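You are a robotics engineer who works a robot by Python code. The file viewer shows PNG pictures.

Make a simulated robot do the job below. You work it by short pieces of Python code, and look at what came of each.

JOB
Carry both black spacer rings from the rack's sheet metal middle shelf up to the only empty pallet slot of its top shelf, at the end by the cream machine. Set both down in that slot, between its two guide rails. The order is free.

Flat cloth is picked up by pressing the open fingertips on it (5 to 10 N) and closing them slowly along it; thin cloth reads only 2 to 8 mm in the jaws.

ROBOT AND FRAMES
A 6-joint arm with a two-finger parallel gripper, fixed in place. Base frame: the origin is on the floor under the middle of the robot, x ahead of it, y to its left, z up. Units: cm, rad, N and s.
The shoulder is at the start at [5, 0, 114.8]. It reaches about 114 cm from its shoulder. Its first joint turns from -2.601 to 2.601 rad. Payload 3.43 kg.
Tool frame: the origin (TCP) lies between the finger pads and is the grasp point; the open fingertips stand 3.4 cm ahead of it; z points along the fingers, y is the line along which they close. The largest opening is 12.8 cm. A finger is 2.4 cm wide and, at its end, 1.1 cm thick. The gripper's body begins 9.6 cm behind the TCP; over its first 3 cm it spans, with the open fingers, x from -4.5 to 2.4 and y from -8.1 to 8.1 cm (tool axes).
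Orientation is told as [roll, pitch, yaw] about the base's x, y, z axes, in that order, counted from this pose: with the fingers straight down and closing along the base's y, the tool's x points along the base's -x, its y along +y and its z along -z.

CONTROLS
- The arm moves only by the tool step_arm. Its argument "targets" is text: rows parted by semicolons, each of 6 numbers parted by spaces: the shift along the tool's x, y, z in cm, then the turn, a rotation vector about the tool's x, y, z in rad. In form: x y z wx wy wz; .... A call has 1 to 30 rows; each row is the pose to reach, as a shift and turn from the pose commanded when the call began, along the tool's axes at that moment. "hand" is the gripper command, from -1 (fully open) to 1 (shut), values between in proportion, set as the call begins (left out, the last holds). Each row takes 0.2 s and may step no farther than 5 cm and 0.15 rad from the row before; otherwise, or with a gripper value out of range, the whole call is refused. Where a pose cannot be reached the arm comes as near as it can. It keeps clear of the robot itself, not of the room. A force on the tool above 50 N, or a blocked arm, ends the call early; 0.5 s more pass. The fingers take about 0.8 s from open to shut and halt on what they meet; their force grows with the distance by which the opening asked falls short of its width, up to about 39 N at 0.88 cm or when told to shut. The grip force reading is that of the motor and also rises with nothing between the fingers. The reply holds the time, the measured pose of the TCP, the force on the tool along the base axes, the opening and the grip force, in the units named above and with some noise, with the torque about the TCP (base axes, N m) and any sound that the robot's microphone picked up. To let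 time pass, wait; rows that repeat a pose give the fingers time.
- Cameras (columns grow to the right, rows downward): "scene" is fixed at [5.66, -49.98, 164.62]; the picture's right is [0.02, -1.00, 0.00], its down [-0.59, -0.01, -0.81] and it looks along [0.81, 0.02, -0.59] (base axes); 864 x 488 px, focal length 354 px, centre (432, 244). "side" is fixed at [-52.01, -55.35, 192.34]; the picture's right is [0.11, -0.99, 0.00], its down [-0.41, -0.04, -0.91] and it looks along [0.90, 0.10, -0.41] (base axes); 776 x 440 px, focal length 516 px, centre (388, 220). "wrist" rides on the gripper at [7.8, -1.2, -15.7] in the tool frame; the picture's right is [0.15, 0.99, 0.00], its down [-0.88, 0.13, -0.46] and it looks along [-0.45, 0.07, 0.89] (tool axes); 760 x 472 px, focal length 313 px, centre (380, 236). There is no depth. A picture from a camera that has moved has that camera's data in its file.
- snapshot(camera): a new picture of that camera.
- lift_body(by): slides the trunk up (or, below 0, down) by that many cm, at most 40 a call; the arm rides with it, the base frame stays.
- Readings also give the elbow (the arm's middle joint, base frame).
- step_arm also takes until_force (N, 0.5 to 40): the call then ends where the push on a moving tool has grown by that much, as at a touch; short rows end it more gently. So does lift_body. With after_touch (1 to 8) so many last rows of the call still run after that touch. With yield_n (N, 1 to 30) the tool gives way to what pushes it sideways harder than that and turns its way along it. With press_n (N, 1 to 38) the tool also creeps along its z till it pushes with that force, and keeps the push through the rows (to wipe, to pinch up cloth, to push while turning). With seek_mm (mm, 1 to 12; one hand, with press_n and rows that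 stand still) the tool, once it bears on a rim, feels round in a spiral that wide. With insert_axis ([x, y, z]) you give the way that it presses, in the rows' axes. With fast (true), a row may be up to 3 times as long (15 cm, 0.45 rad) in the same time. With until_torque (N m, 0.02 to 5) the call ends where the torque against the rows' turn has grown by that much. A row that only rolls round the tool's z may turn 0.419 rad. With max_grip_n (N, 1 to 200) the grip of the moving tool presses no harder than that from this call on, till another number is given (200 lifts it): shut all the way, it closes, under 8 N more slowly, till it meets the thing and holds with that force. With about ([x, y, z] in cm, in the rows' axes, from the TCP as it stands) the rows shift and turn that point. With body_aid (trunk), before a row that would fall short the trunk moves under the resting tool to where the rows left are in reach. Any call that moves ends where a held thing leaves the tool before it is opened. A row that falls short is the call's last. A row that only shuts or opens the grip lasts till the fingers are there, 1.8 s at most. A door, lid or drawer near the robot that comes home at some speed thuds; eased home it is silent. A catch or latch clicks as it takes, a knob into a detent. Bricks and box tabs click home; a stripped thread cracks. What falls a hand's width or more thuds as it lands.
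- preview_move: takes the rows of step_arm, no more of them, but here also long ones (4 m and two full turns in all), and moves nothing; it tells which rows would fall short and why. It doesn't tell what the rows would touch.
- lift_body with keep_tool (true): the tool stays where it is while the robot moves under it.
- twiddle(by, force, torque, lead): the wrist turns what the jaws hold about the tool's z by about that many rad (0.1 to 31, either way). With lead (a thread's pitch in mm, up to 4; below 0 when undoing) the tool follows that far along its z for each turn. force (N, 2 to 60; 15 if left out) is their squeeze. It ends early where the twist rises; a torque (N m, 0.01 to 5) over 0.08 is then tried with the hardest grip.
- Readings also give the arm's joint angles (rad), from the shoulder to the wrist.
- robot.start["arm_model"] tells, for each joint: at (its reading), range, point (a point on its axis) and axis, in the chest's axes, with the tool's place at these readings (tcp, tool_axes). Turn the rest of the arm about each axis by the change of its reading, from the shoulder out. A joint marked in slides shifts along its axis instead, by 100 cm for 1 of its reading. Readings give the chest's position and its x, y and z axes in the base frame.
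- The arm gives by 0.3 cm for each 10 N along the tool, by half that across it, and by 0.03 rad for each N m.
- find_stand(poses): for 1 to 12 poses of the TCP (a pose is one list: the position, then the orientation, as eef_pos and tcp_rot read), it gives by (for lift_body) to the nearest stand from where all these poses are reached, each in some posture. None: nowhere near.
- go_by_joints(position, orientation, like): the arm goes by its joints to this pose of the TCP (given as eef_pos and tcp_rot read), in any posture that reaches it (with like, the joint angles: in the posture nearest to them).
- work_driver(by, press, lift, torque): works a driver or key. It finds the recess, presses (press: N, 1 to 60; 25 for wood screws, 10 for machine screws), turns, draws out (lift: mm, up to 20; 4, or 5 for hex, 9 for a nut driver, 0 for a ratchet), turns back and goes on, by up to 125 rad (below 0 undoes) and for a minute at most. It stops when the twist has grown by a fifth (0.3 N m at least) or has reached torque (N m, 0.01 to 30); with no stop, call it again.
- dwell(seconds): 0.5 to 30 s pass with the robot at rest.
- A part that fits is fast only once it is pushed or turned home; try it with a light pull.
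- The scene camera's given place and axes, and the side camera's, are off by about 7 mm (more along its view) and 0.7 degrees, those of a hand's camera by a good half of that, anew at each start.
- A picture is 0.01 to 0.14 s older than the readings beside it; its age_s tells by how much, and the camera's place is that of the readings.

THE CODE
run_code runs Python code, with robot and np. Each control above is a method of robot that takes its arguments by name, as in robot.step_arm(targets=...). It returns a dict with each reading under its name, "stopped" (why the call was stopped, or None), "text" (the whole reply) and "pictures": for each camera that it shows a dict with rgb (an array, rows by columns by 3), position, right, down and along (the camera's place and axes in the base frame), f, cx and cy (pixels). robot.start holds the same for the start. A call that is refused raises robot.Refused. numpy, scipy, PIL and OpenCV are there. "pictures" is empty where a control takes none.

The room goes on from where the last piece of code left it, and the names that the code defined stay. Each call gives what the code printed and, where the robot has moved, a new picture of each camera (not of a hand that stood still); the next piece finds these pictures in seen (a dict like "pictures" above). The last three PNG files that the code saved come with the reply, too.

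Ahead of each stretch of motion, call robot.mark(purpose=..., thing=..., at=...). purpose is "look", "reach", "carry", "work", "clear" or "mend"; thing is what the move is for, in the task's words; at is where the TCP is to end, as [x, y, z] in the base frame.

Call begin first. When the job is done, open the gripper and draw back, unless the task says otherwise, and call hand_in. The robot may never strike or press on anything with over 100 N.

Request:
begin()

```text
The code runs in /workdir/runs/start0.
time_s: 0.0
eef_pos: [41.89, -30.5, 111.35]
tcp_rot: [0.0, 0.0, 0.001]
force: [0.1, 0.3, 0.6]
moment: [0.03, -0.01, 0.01]
finger_gap: 12.78
gripper_force: 0.1
joint angles: [0.691, 1.988, 0.0, 0.005, 0.0, -1.988, -0.691]
elbow: [34.93, -25.01, 132.38]
trunk travel left (down, up): [-62.3, 8.7]
chest position: [0.02, 0.11, 114.8]
chest axes: [[1.0, 0.0, 0.0001], [0.0, 1.0, 0.0], [-0.0001, 0.0, 1.0]]
at 0 s; pictures: scene, wrist, side
```

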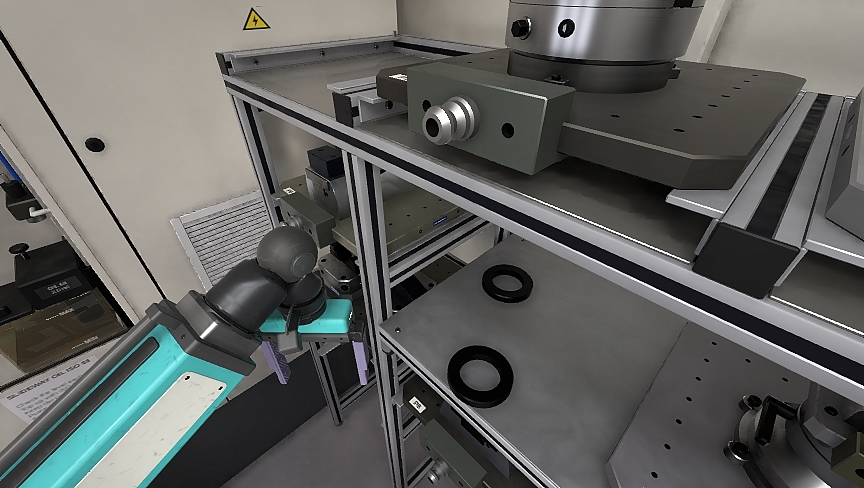

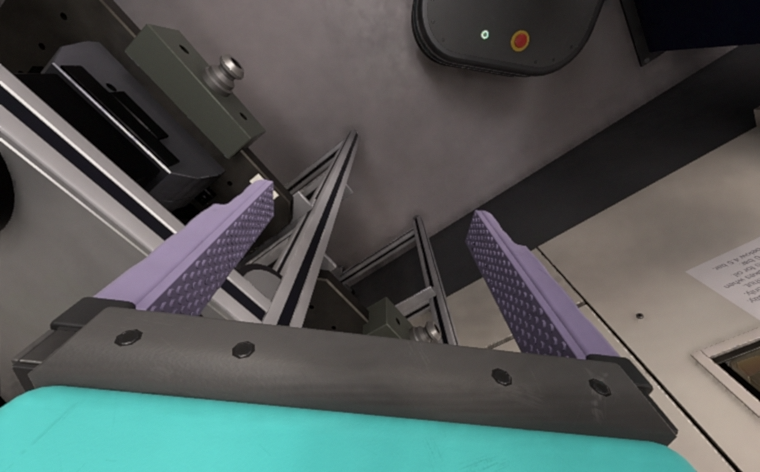

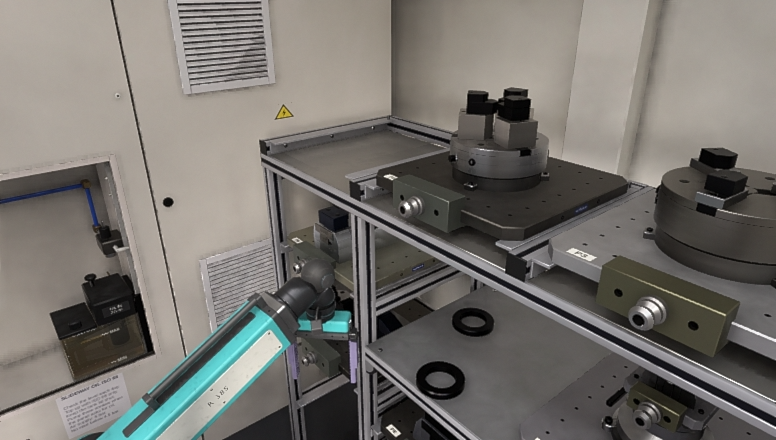

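```python
import json
from PIL import Image
s=robot.start
for k,v in s.items():
    if k!='pictures': print(k, v)
for n,p in s['pictures'].items():
    print(n,{k:(v if k!='rgb' else v.shape) for k,v in p.items()})
    Image.fromarray(p['rgb']).resize((p['rgb'].shape[1]*2,p['rgb'].shape[0]*2),Image.LANCZOS).save(f'{n}0.png')
```

```text
stopped None
text time_s: 0.0
eef_pos: [41.89, -30.5, 111.35]
tcp_rot: [0.0, 0.0, 0.001]
force: [0.1, 0.3, 0.6]
moment: [0.03, -0.01, 0.01]
finger_gap: 12.78
gripper_force: 0.1
joint angles: [0.691, 1.988, 0.0, 0.005, 0.0, -1.988, -0.691]
elbow: [34.93, -25.01, 132.38]
trunk travel left (down, up): [-62.3, 8.7]
chest position: [0.02, 0.11, 114.8]
chest axes: [[1.0, 0.0, 0.0001], [0.0, 1.0, 0.0], [-0.0001, 0.0, 1.0]]
time_s 0.0
eef_pos [41.89, -30.5, 111.35]
tcp_rot [0.0, 0.0, 0.001]
force [0.1, 0.3, 0.6]
moment [0.03, -0.01, 0.01]
finger_gap 12.78
gripper_force 0.1
joint angles [0.691, 1.988, 0.0, 0.005, 0.0, -1.988, -0.691]
elbow [34.93, -25.01, 132.38]
trunk travel left (down, up) [-62.3, 8.7]
chest position [0.02, 0.11, 114.8]
chest axes [[1.0, 0.0, 0.0001], [0.0, 1.0, 0.0], [-0.0001, 0.0, 1.0]]
arm_model {'at': [0.69185, 1.98793, 0.0, 0.00454, 0.0, -1.98793, -0.69185], 'range': [[-2.56563, 2.56563], [0.66323, 2.40855], [0.0, 0.0], [0.0, 0.38397], [-2.86234, 2.86234], [-2.00713, 2.00713], [-3.00197, 3.00197]], 'point': [[5.01, 0.0, -12.99], [5.02, 0.0, 0.01], [33.18, -23.33, 16.22], [34.91, -24.76, 17.21], [34.91, -24.76, 17.21], [41.95, -30.59, 21.26], [41.94, -30.59, 14.76]], 'axis': [[-0.0001, 0.0, -1.0], [-0.638, -0.7701, 0.0001], [0.0, 0.0, 0.0], [0.7041, -0.5833, 0.4051], [0.7041, -0.5833, 0.4051], [-0.638, -0.7701, 0.0001], [-0.0002, 0.0, -1.0]], 'slides': [False, False, False, True, False, False, False], 'tcp': [41.94, -30.59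, -3.34], 'tool_axes': [[-1.0, 0.0001, 0.0002], [0.0001, 1.0, 0.0], [-0.0002, 0.0, -1.0]]}
scene {'position': array([  5.66, -49.98, 164.62]), 'right': array([ 0.022 , -0.9998,  0.    ]), 'down': array([-0.5888, -0.0129, -0.8082]), 'along': array([ 0.808 ,  0.0178, -0.589 ]), 'f': 353.5, 'cx': 432.0, 'cy': 244.0, 'age_s': 0.119, 'rgb': (488, 864, 3)}
wrist {'position': array([ 34.1 , -31.71, 127.17]), 'right': array([-1.458e-01,  9.893e-01, -4.000e-04]), 'down': array([0.8812, 0.1301, 0.4546]), 'along': array([ 0.4498,  0.0659, -0.8907]), 'f': 312.7, 'cx': 380.0, 'cy': 236.0, 'age_s': 0.136, 'rgb': (472, 760, 3)}
side {'position': array([-52.01, -55.35, 192.34]), 'right': array([ 0.1059, -0.9944,  0.    ]), 'down': array([-0.4127, -0.044 , -0.9098]), 'along': array([ 0.9047,  0.0964, -0.415 ]), 'f': 516.4, 'cx': 388.0, 'cy': 220.0, 'age_s': 0.135, 'rgb': (440, 776, 3)}
at 0 s; pictures: scene0.png, wrist0.png, side0.png
```

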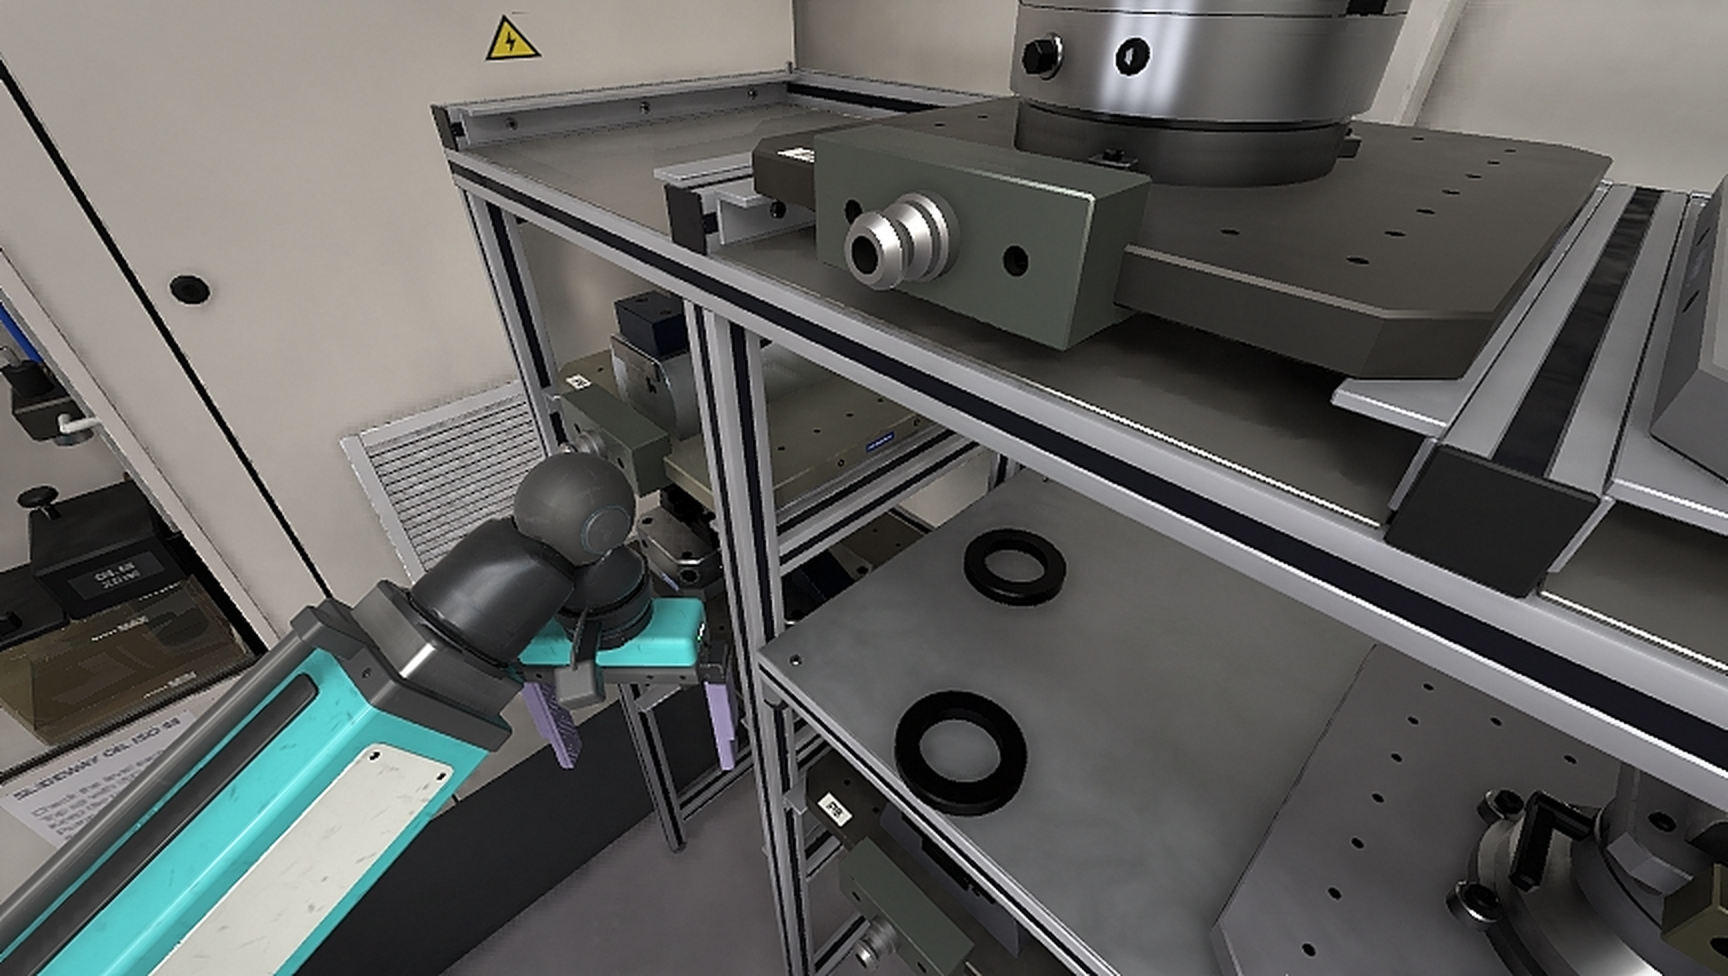

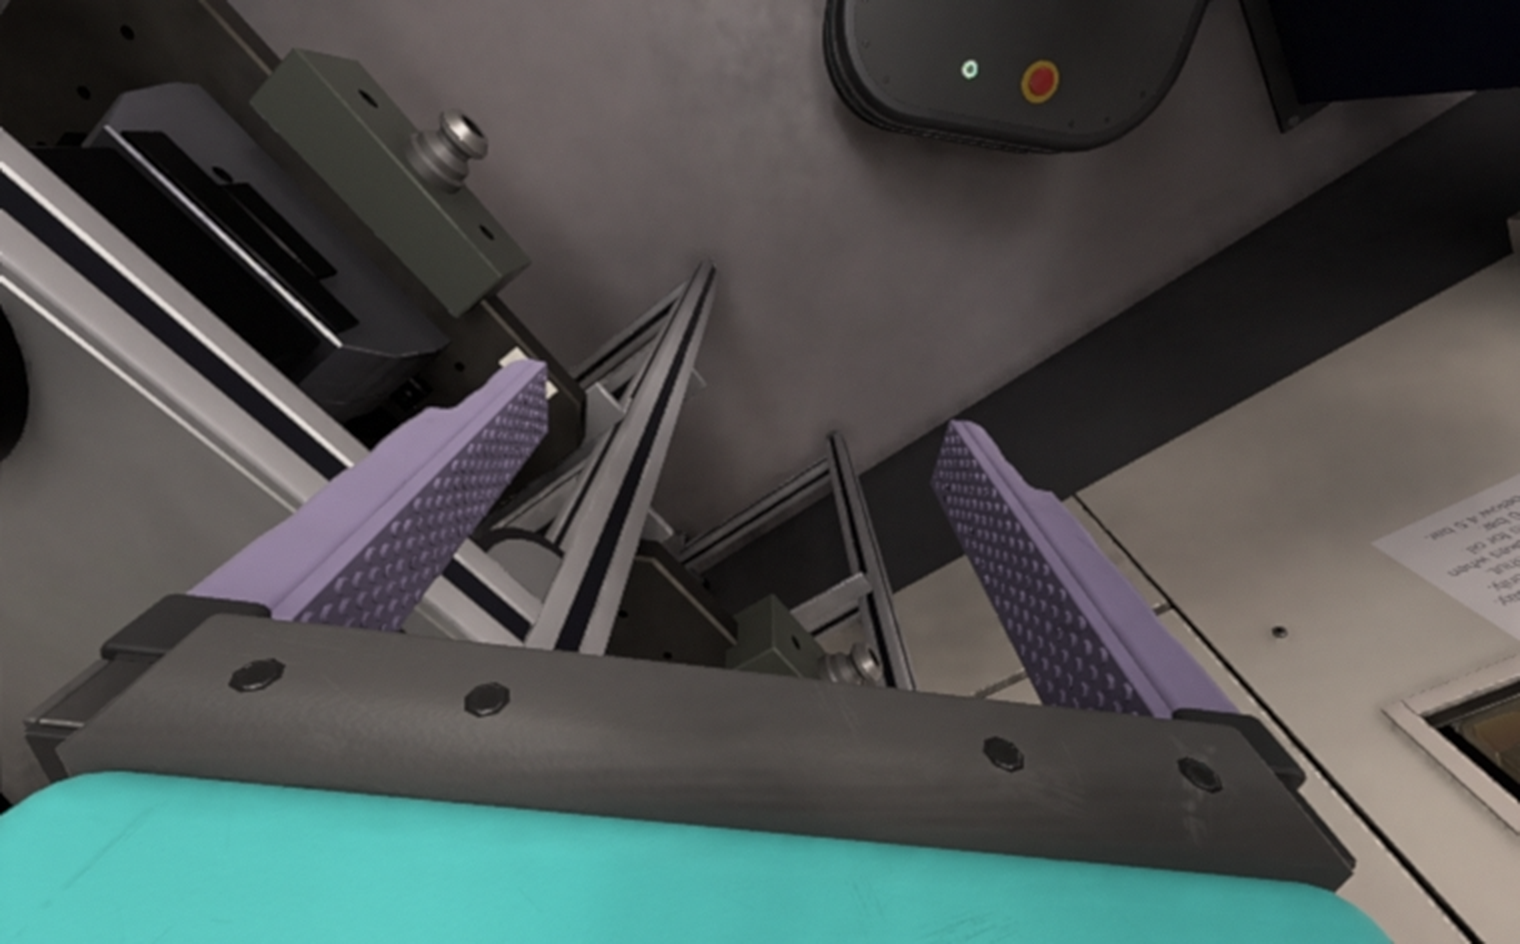

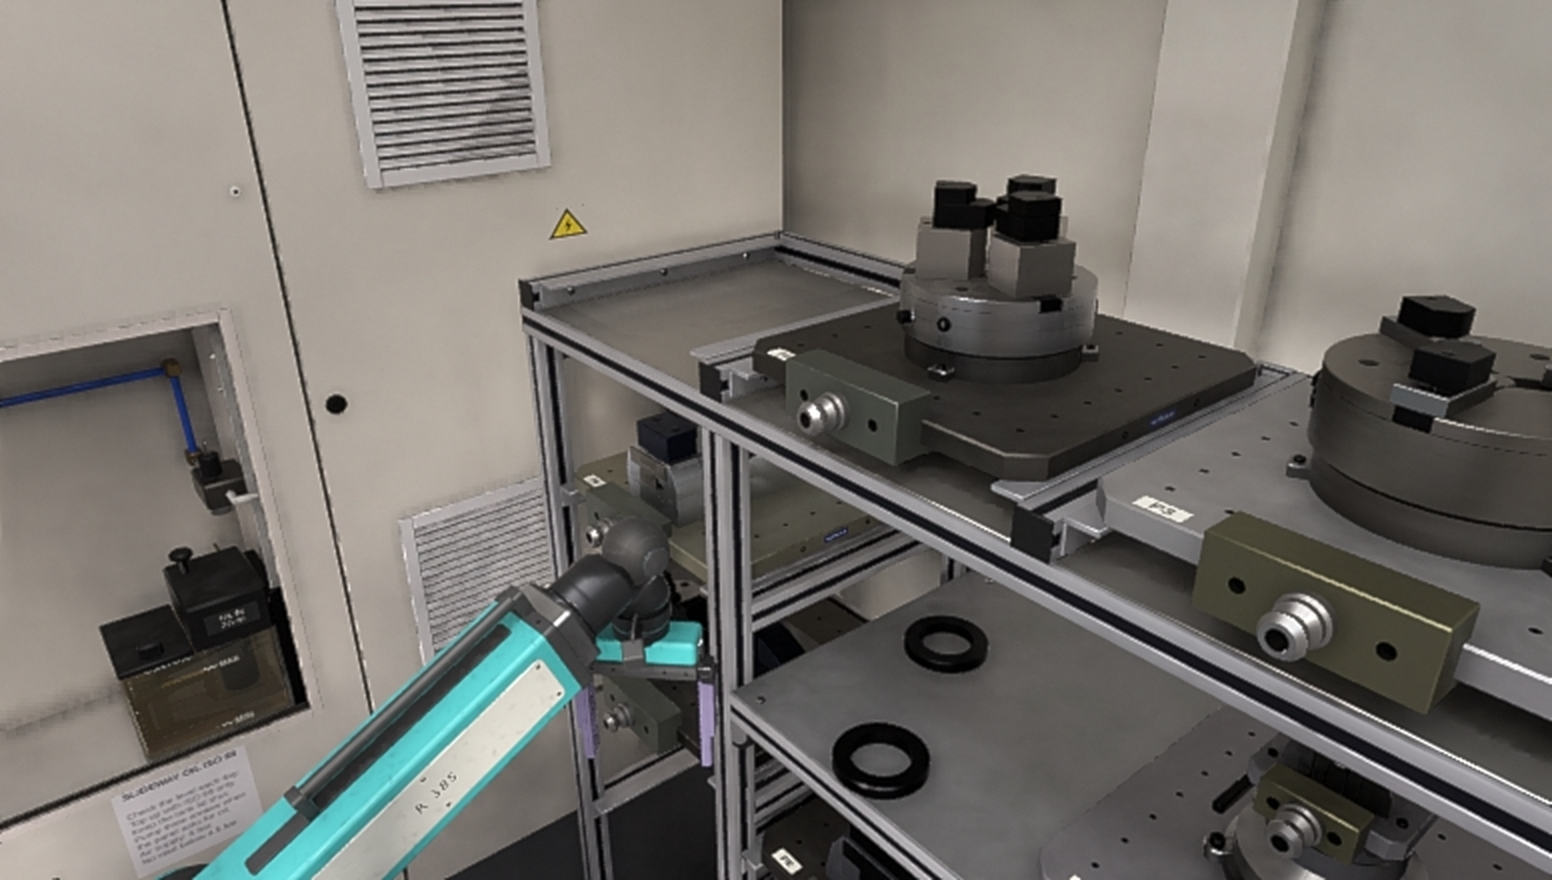

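```python
from PIL import ImageDraw
import cv2
P0=dict(s['pictures'])
def avg(cam,n=6):
    ims=[]
    for i in range(n):
        r=robot.snapshot(camera=cam); p=r['pictures'][cam]; ims.append(p['rgb'].astype(float))
    p=dict(p); p['rgb']=np.mean(ims,0).astype(np.uint8); return p
def crop(p,x0,y0,x1,y1,sc,name,gamma=1.0,step=10,pts=None):
    a=p['rgb'][y0:y1,x0:x1].astype(float)/255
    a=(a**gamma*255).astype(np.uint8)
    im=Image.fromarray(a).resize(((x1-x0)*sc,(y1-y0)*sc),Image.BICUBIC)
    d=ImageDraw.Draw(im)
    for x in range((x0//step+1)*step,x1,step):
        X=(x-x0)*sc; d.line([X,0,X,8],fill=(255,255,0)); d.text((X+2,8),str(x),fill=(255,255,0))
        for y in range((y0//step+1)*step,y1,step):
            Y=(y-y0)*sc; d.point([X,Y],fill=(0,255,0)); d.point([X+1,Y],fill=(0,255,0))
    for y in range((y0//step+1)*step,y1,step):
        Y=(y-y0)*sc; d.line([0,Y,8,Y],fill=(255,255,0)); d.text((10,Y-5),str(y),fill=(255,255,0))
    if pts is not None:
        for q in pts:
            X=(q[0]-x0)*sc;Y=(q[1]-y0)*sc; d.ellipse([X-1.2,Y-1.2,X+1.2,Y+1.2],fill=(255,0,0))
    im.save(name)
def ray(p,u,v):
    d=p['along']+p['right']*(u-p['cx'])/p['f']+p['down']*(v-p['cy'])/p['f']
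    return np.array(p['position'],float),d/np.linalg.norm(d)
def proj(p,X):
    X=np.atleast_2d(X)-p['position']
    z=X@p['along']
    return np.stack([p['cx']+p['f']*(X@p['right'])/z,p['cy']+p['f']*(X@p['down'])/z],1)
def tri(*obs):
    A=np.zeros((3,3));b=np.zeros(3)
    for p,u,v in obs:
        o,d=ray(p,u,v);M=np.eye(3)-np.outer(d,d);A+=M;b+=M@o
    X=np.linalg.solve(A,b)
    return X,[np.round(proj(p,X)[0]-[u,v],1) for p,u,v in obs]
def onz(p,u,v,z):
    o,d=ray(p,u,v);return o+d*(z-o[2])/d[2]
sc=avg('scene');sd=avg('side');wr=avg('wrist')
crop(sc,370,240,560,420,6,'a.png',0.6)
crop(sd,350,280,520,420,7,'b.png',0.6)
```

```text
at 0 s; pictures: a.png, b.png
```

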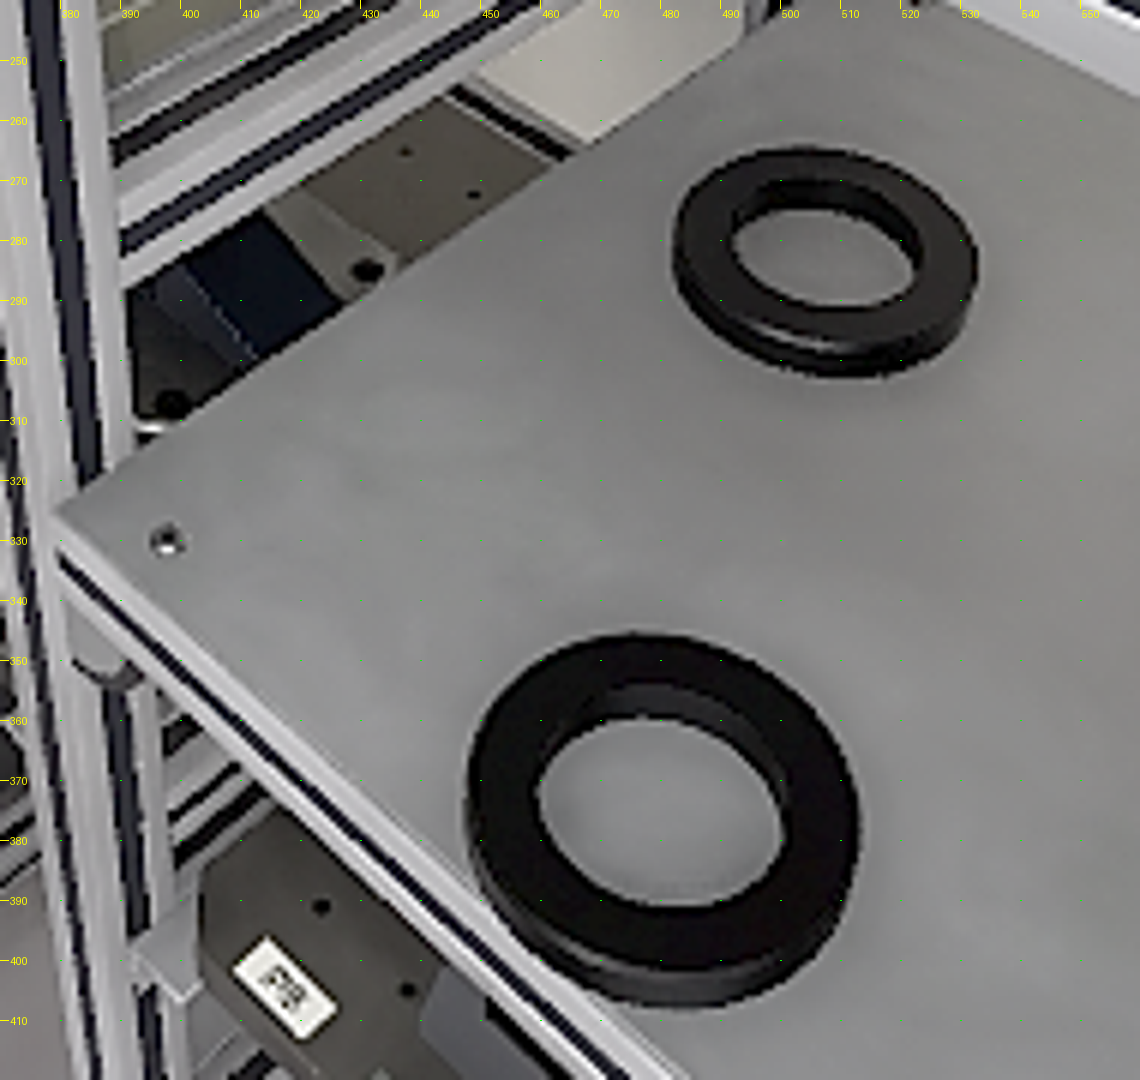

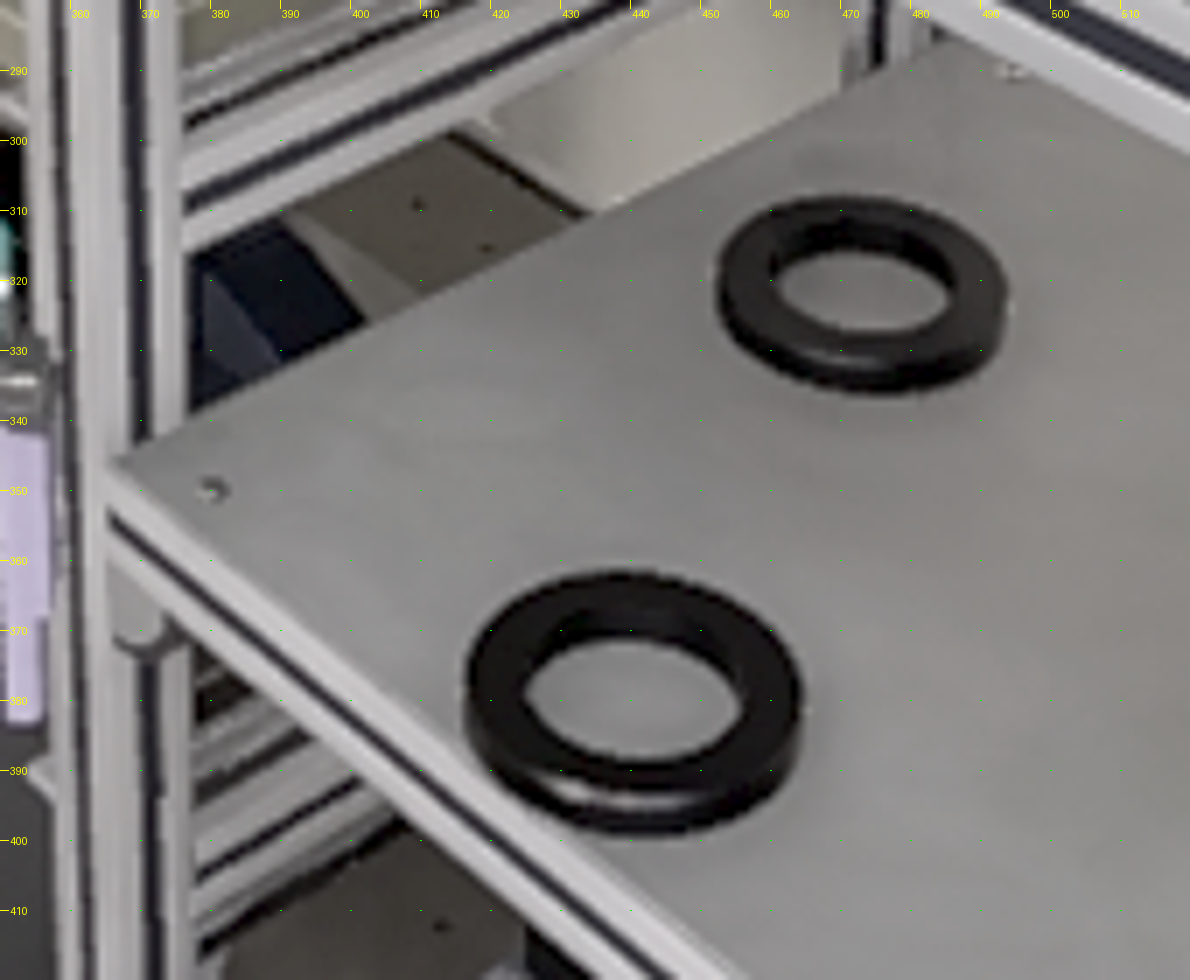

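```python
print(tri((sc,397.7,330),(sd,380.2,350)))
print(tri((sc,480.3,376.5),(sd,440.3,380.5)))
print(tri((sc,507.5,283.3),(sd,473.3,322)))
crop(sc,240,210,400,400,6,'a.png',0.8)
crop(sd,260,240,390,400,7,'b.png',0.8)
crop(wr,0,0,300,340,4,'c.png',0.7,20)
for n,p in (('sc',sc),('sd',sd),('wr',wr)):
    print(n,proj(p,np.array([[41.89,-30.5-6.95,107.95],[41.89,-30.5+6.95,107.95],[41.9,-30.5,136.0]])))
```

```text
(array([ 54.98705788, -41.79159278, 106.12764163]), [array([0.6, 0.1]), array([-0.5, -0.1])])
(array([ 42.88134577, -57.65016075, 108.29206994]), [array([-0.8,  0.3]), array([ 0.6, -0.2])])
(array([ 68.7401959 , -66.49165749, 107.10838178]), [array([-0.7,  0.6]), array([ 0.6, -0.5])])
sc [[366.0489037  380.65839506]
 [288.48041765 379.11857246]
 [289.95752608 255.72061069]]
sd [[354.66597123 378.01024258]
 [297.0166531  373.7225051 ]
 [319.14277095 273.19928322]]
wr [[ 274.86515462  195.53748407]
 [ 482.62183739  224.01200468]
 [ 375.88489712 -571.57086122]]
at 0 s; pictures: a.png, b.png, c.png
```

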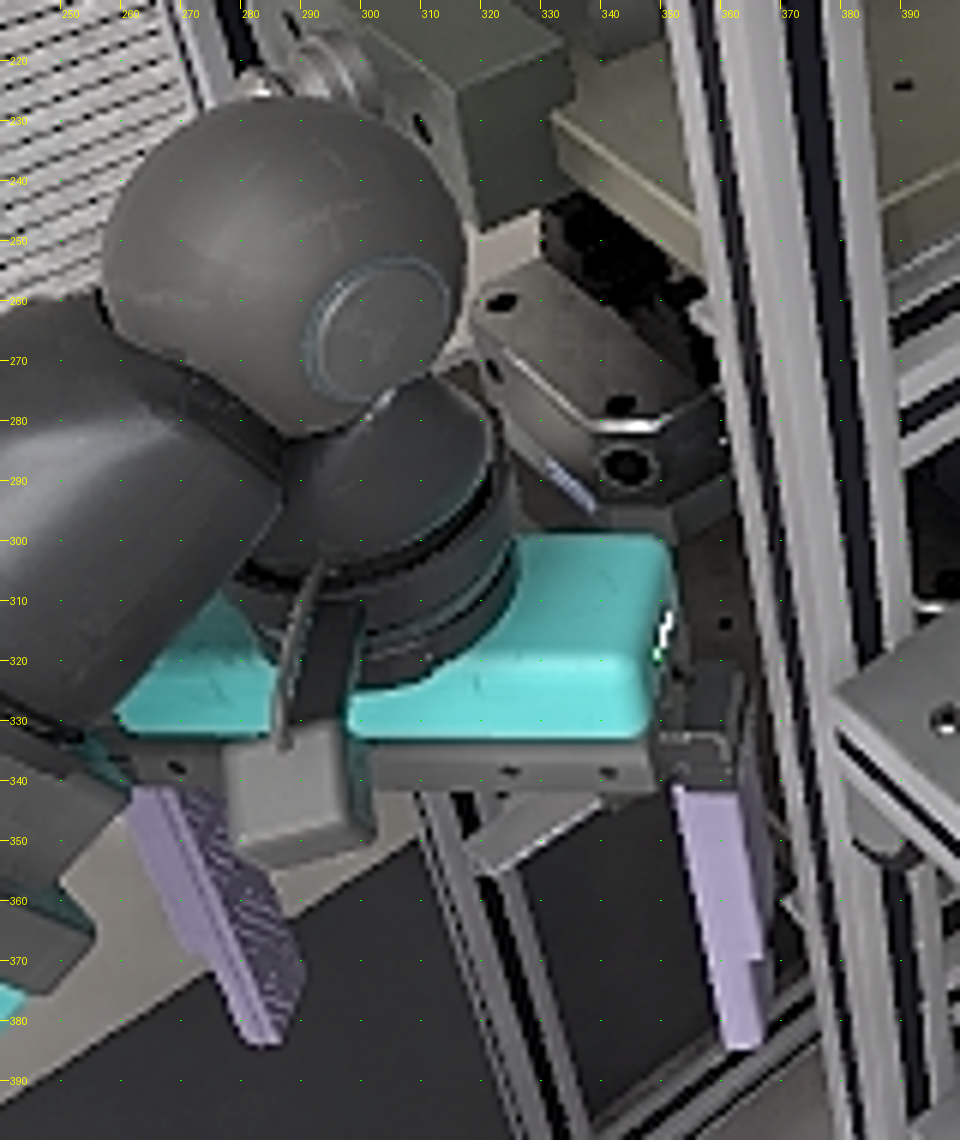

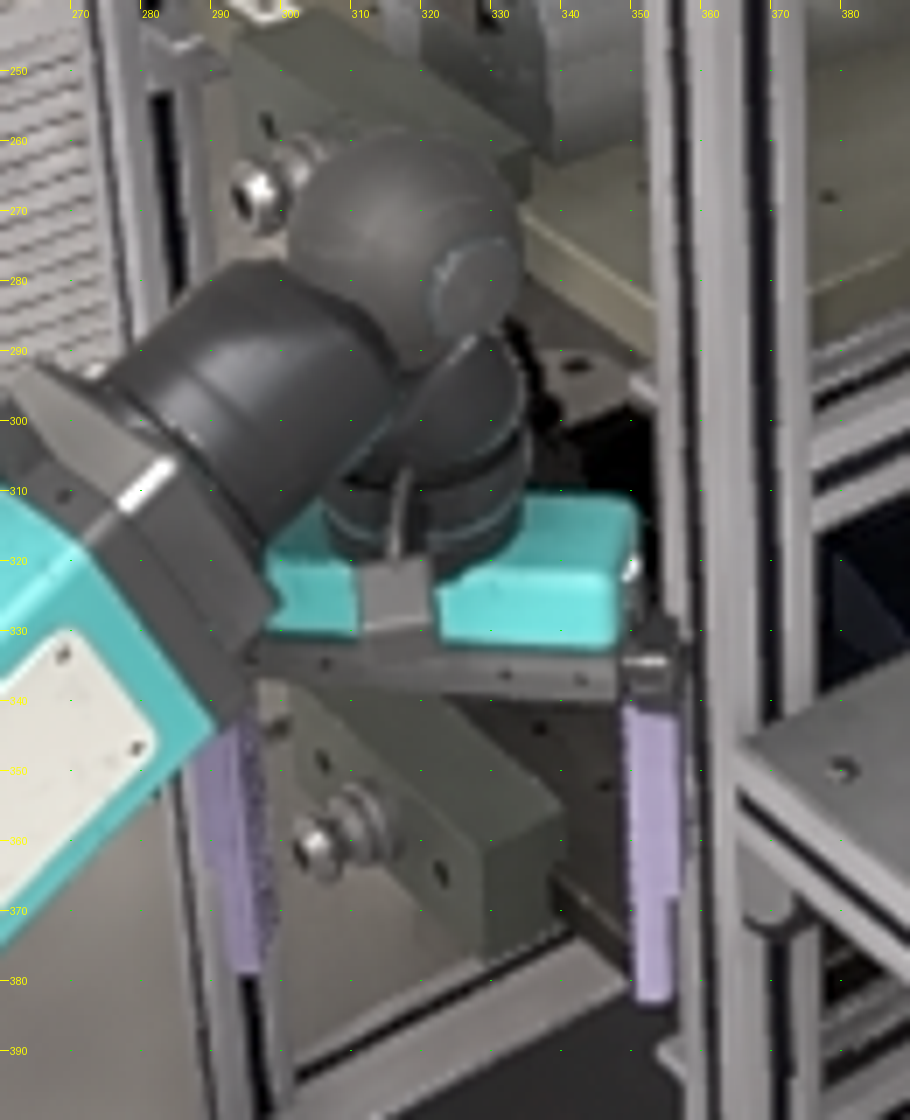

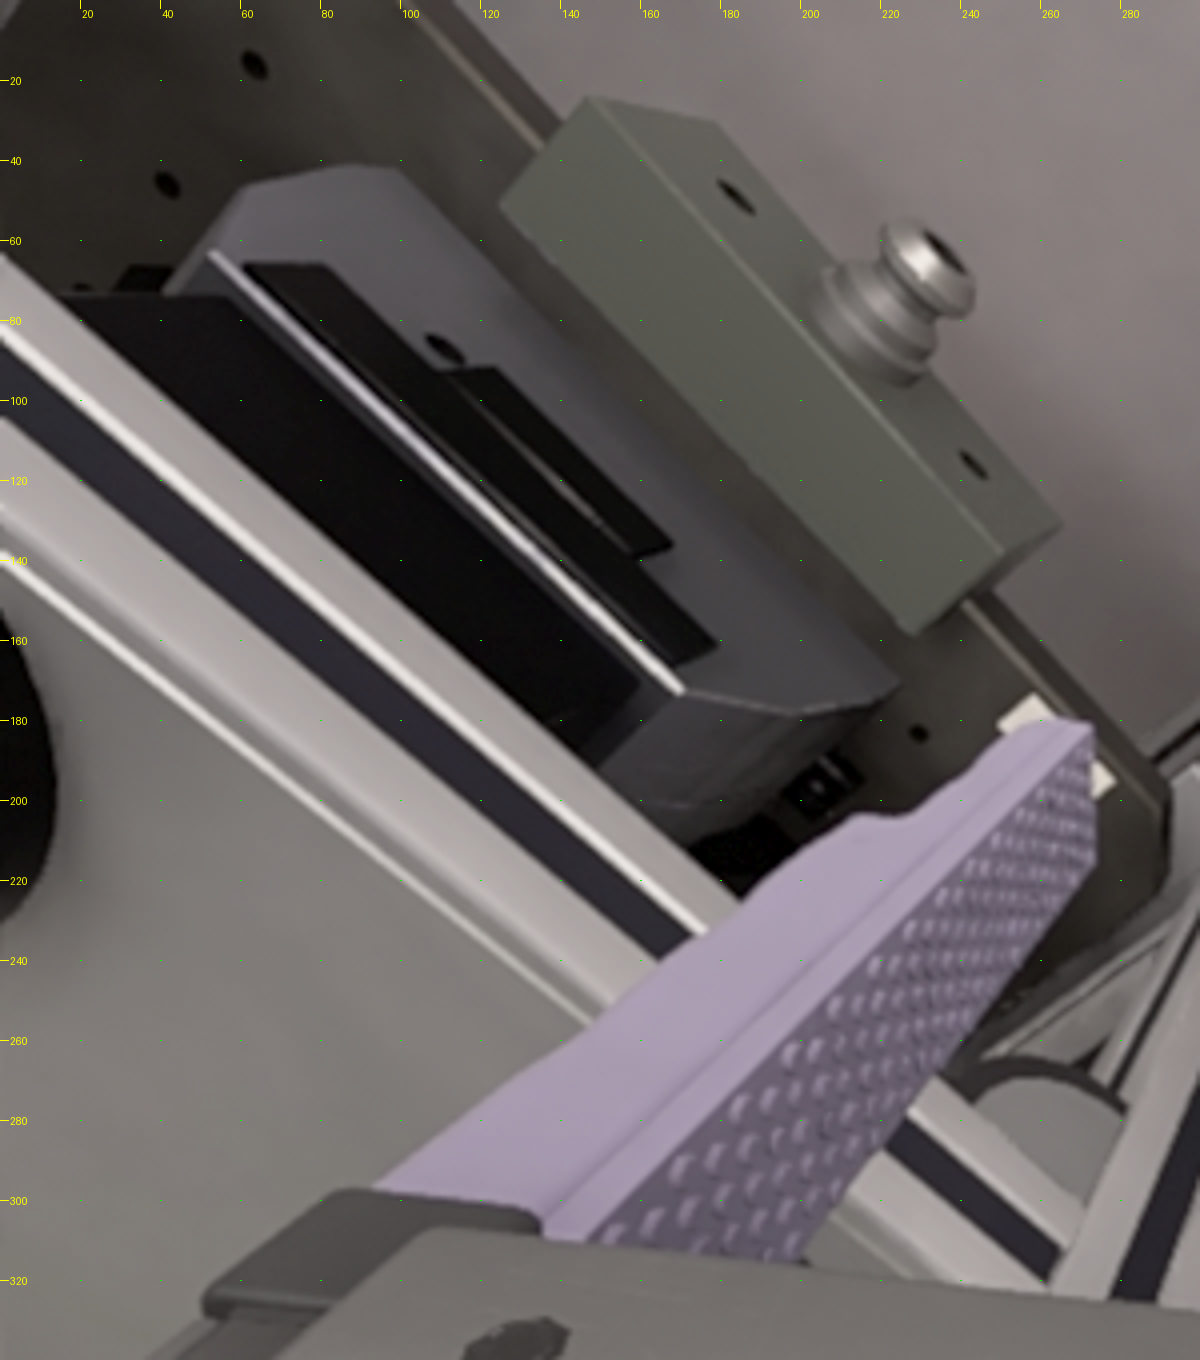

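```python
crop(sc,200,0,430,170,6,'a.png',0.8)
crop(sd,245,95,465,245,6,'b.png',0.8)
crop(sc,370,370,520,488,7,'c.png',0.6)
```

```text
at 0 s; pictures: a.png, b.png, c.png
```

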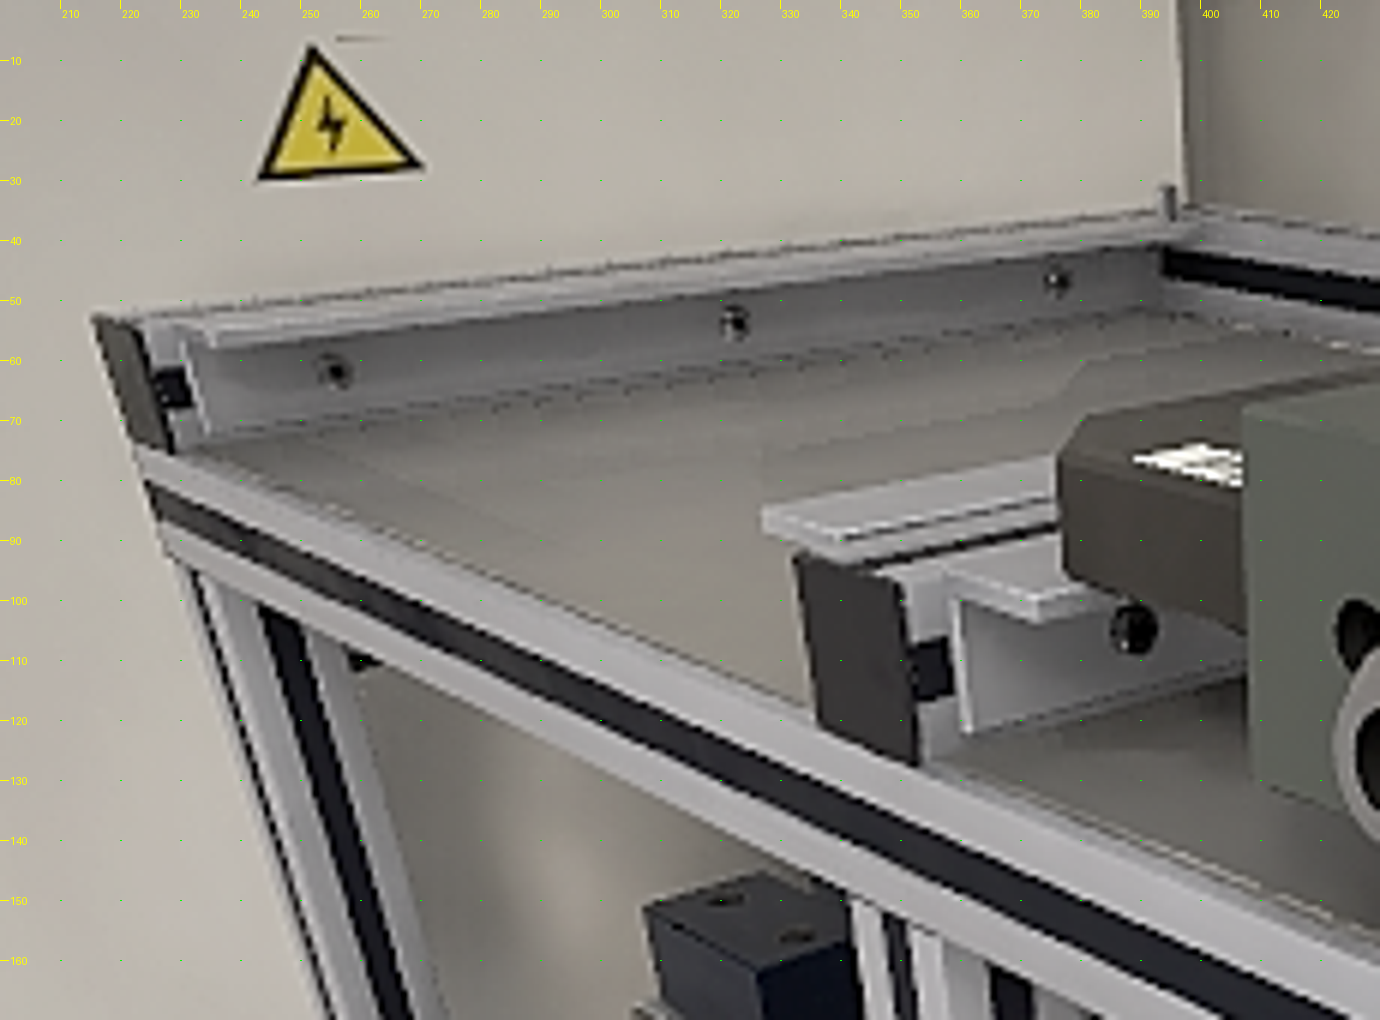

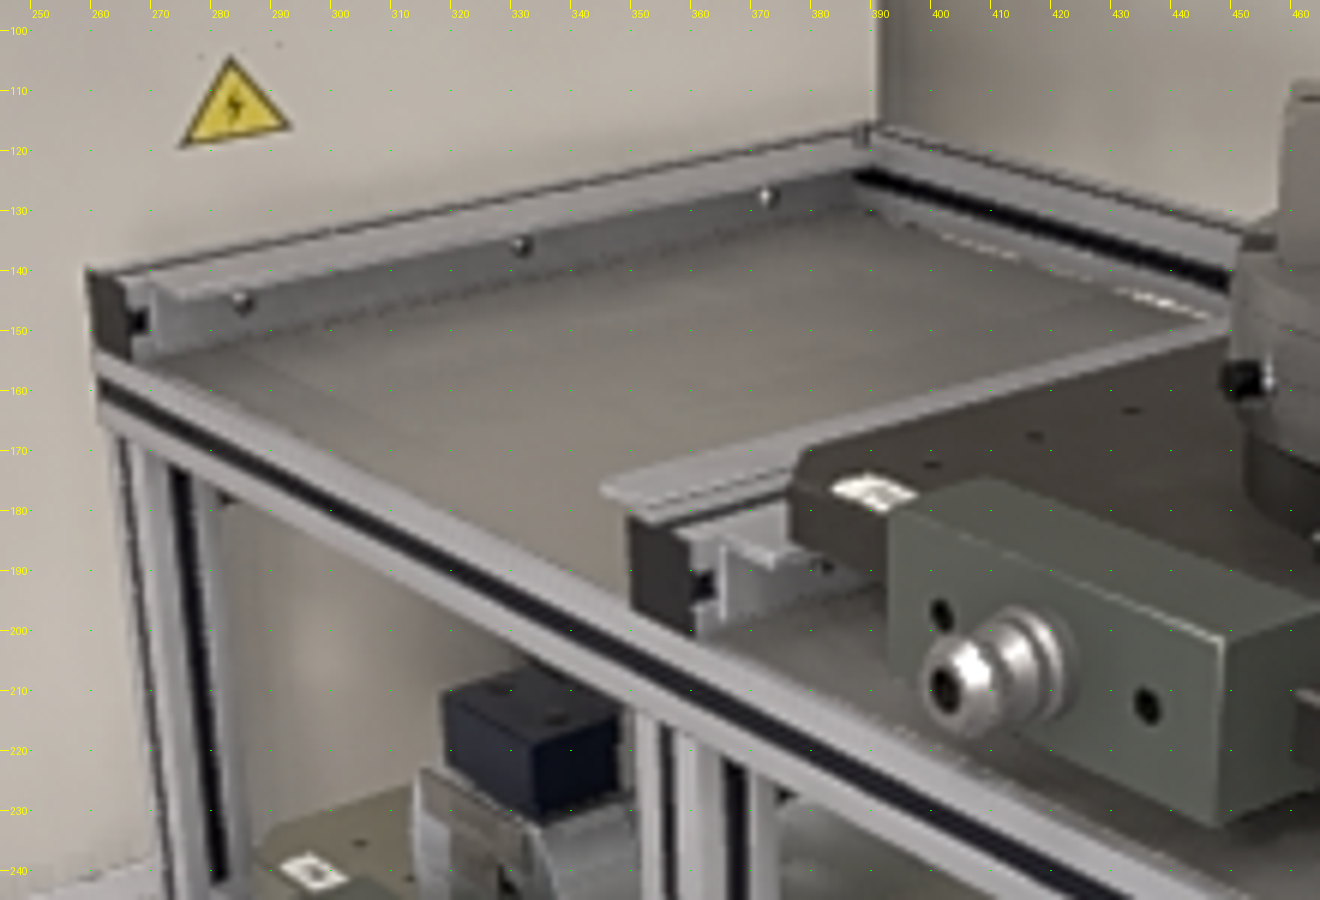

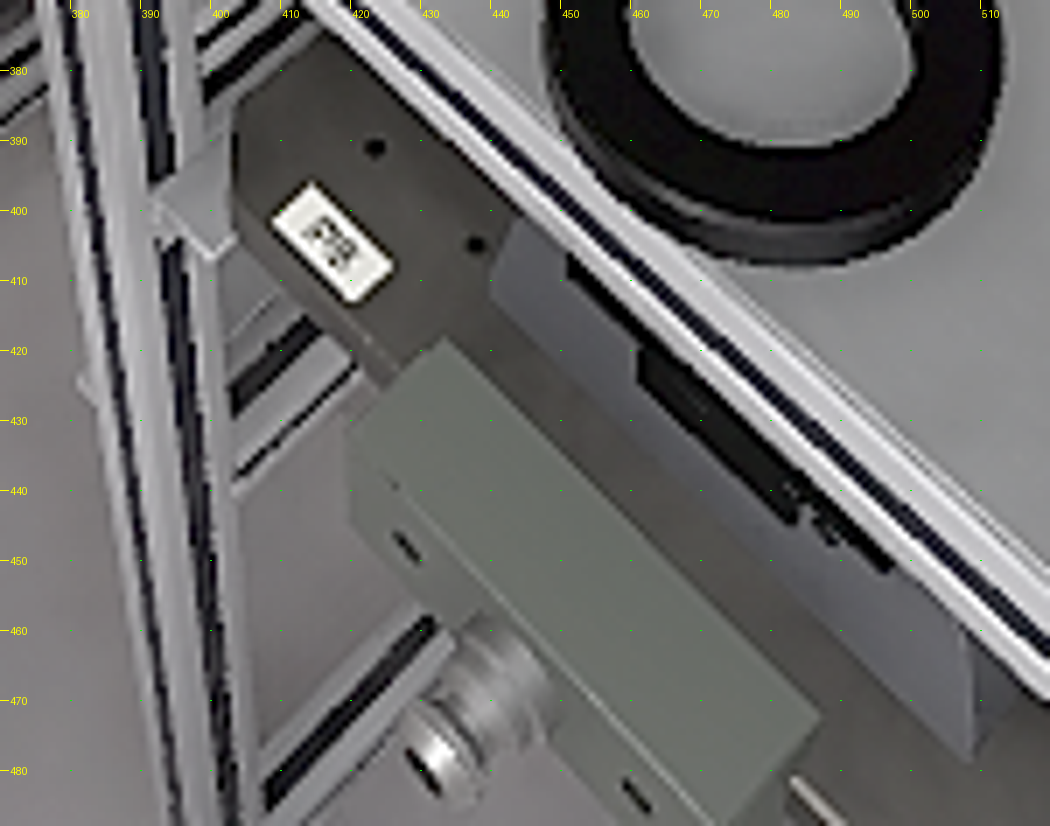

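```python
crop(sc,590,50,864,330,4,'a.png',0.7,20)
crop(sd,470,160,660,310,6,'b.png',0.7)
crop(wr,260,110,480,350,5,'c.png',0.7)
```

```text
at 0 s; pictures: a.png, b.png, c.png
```

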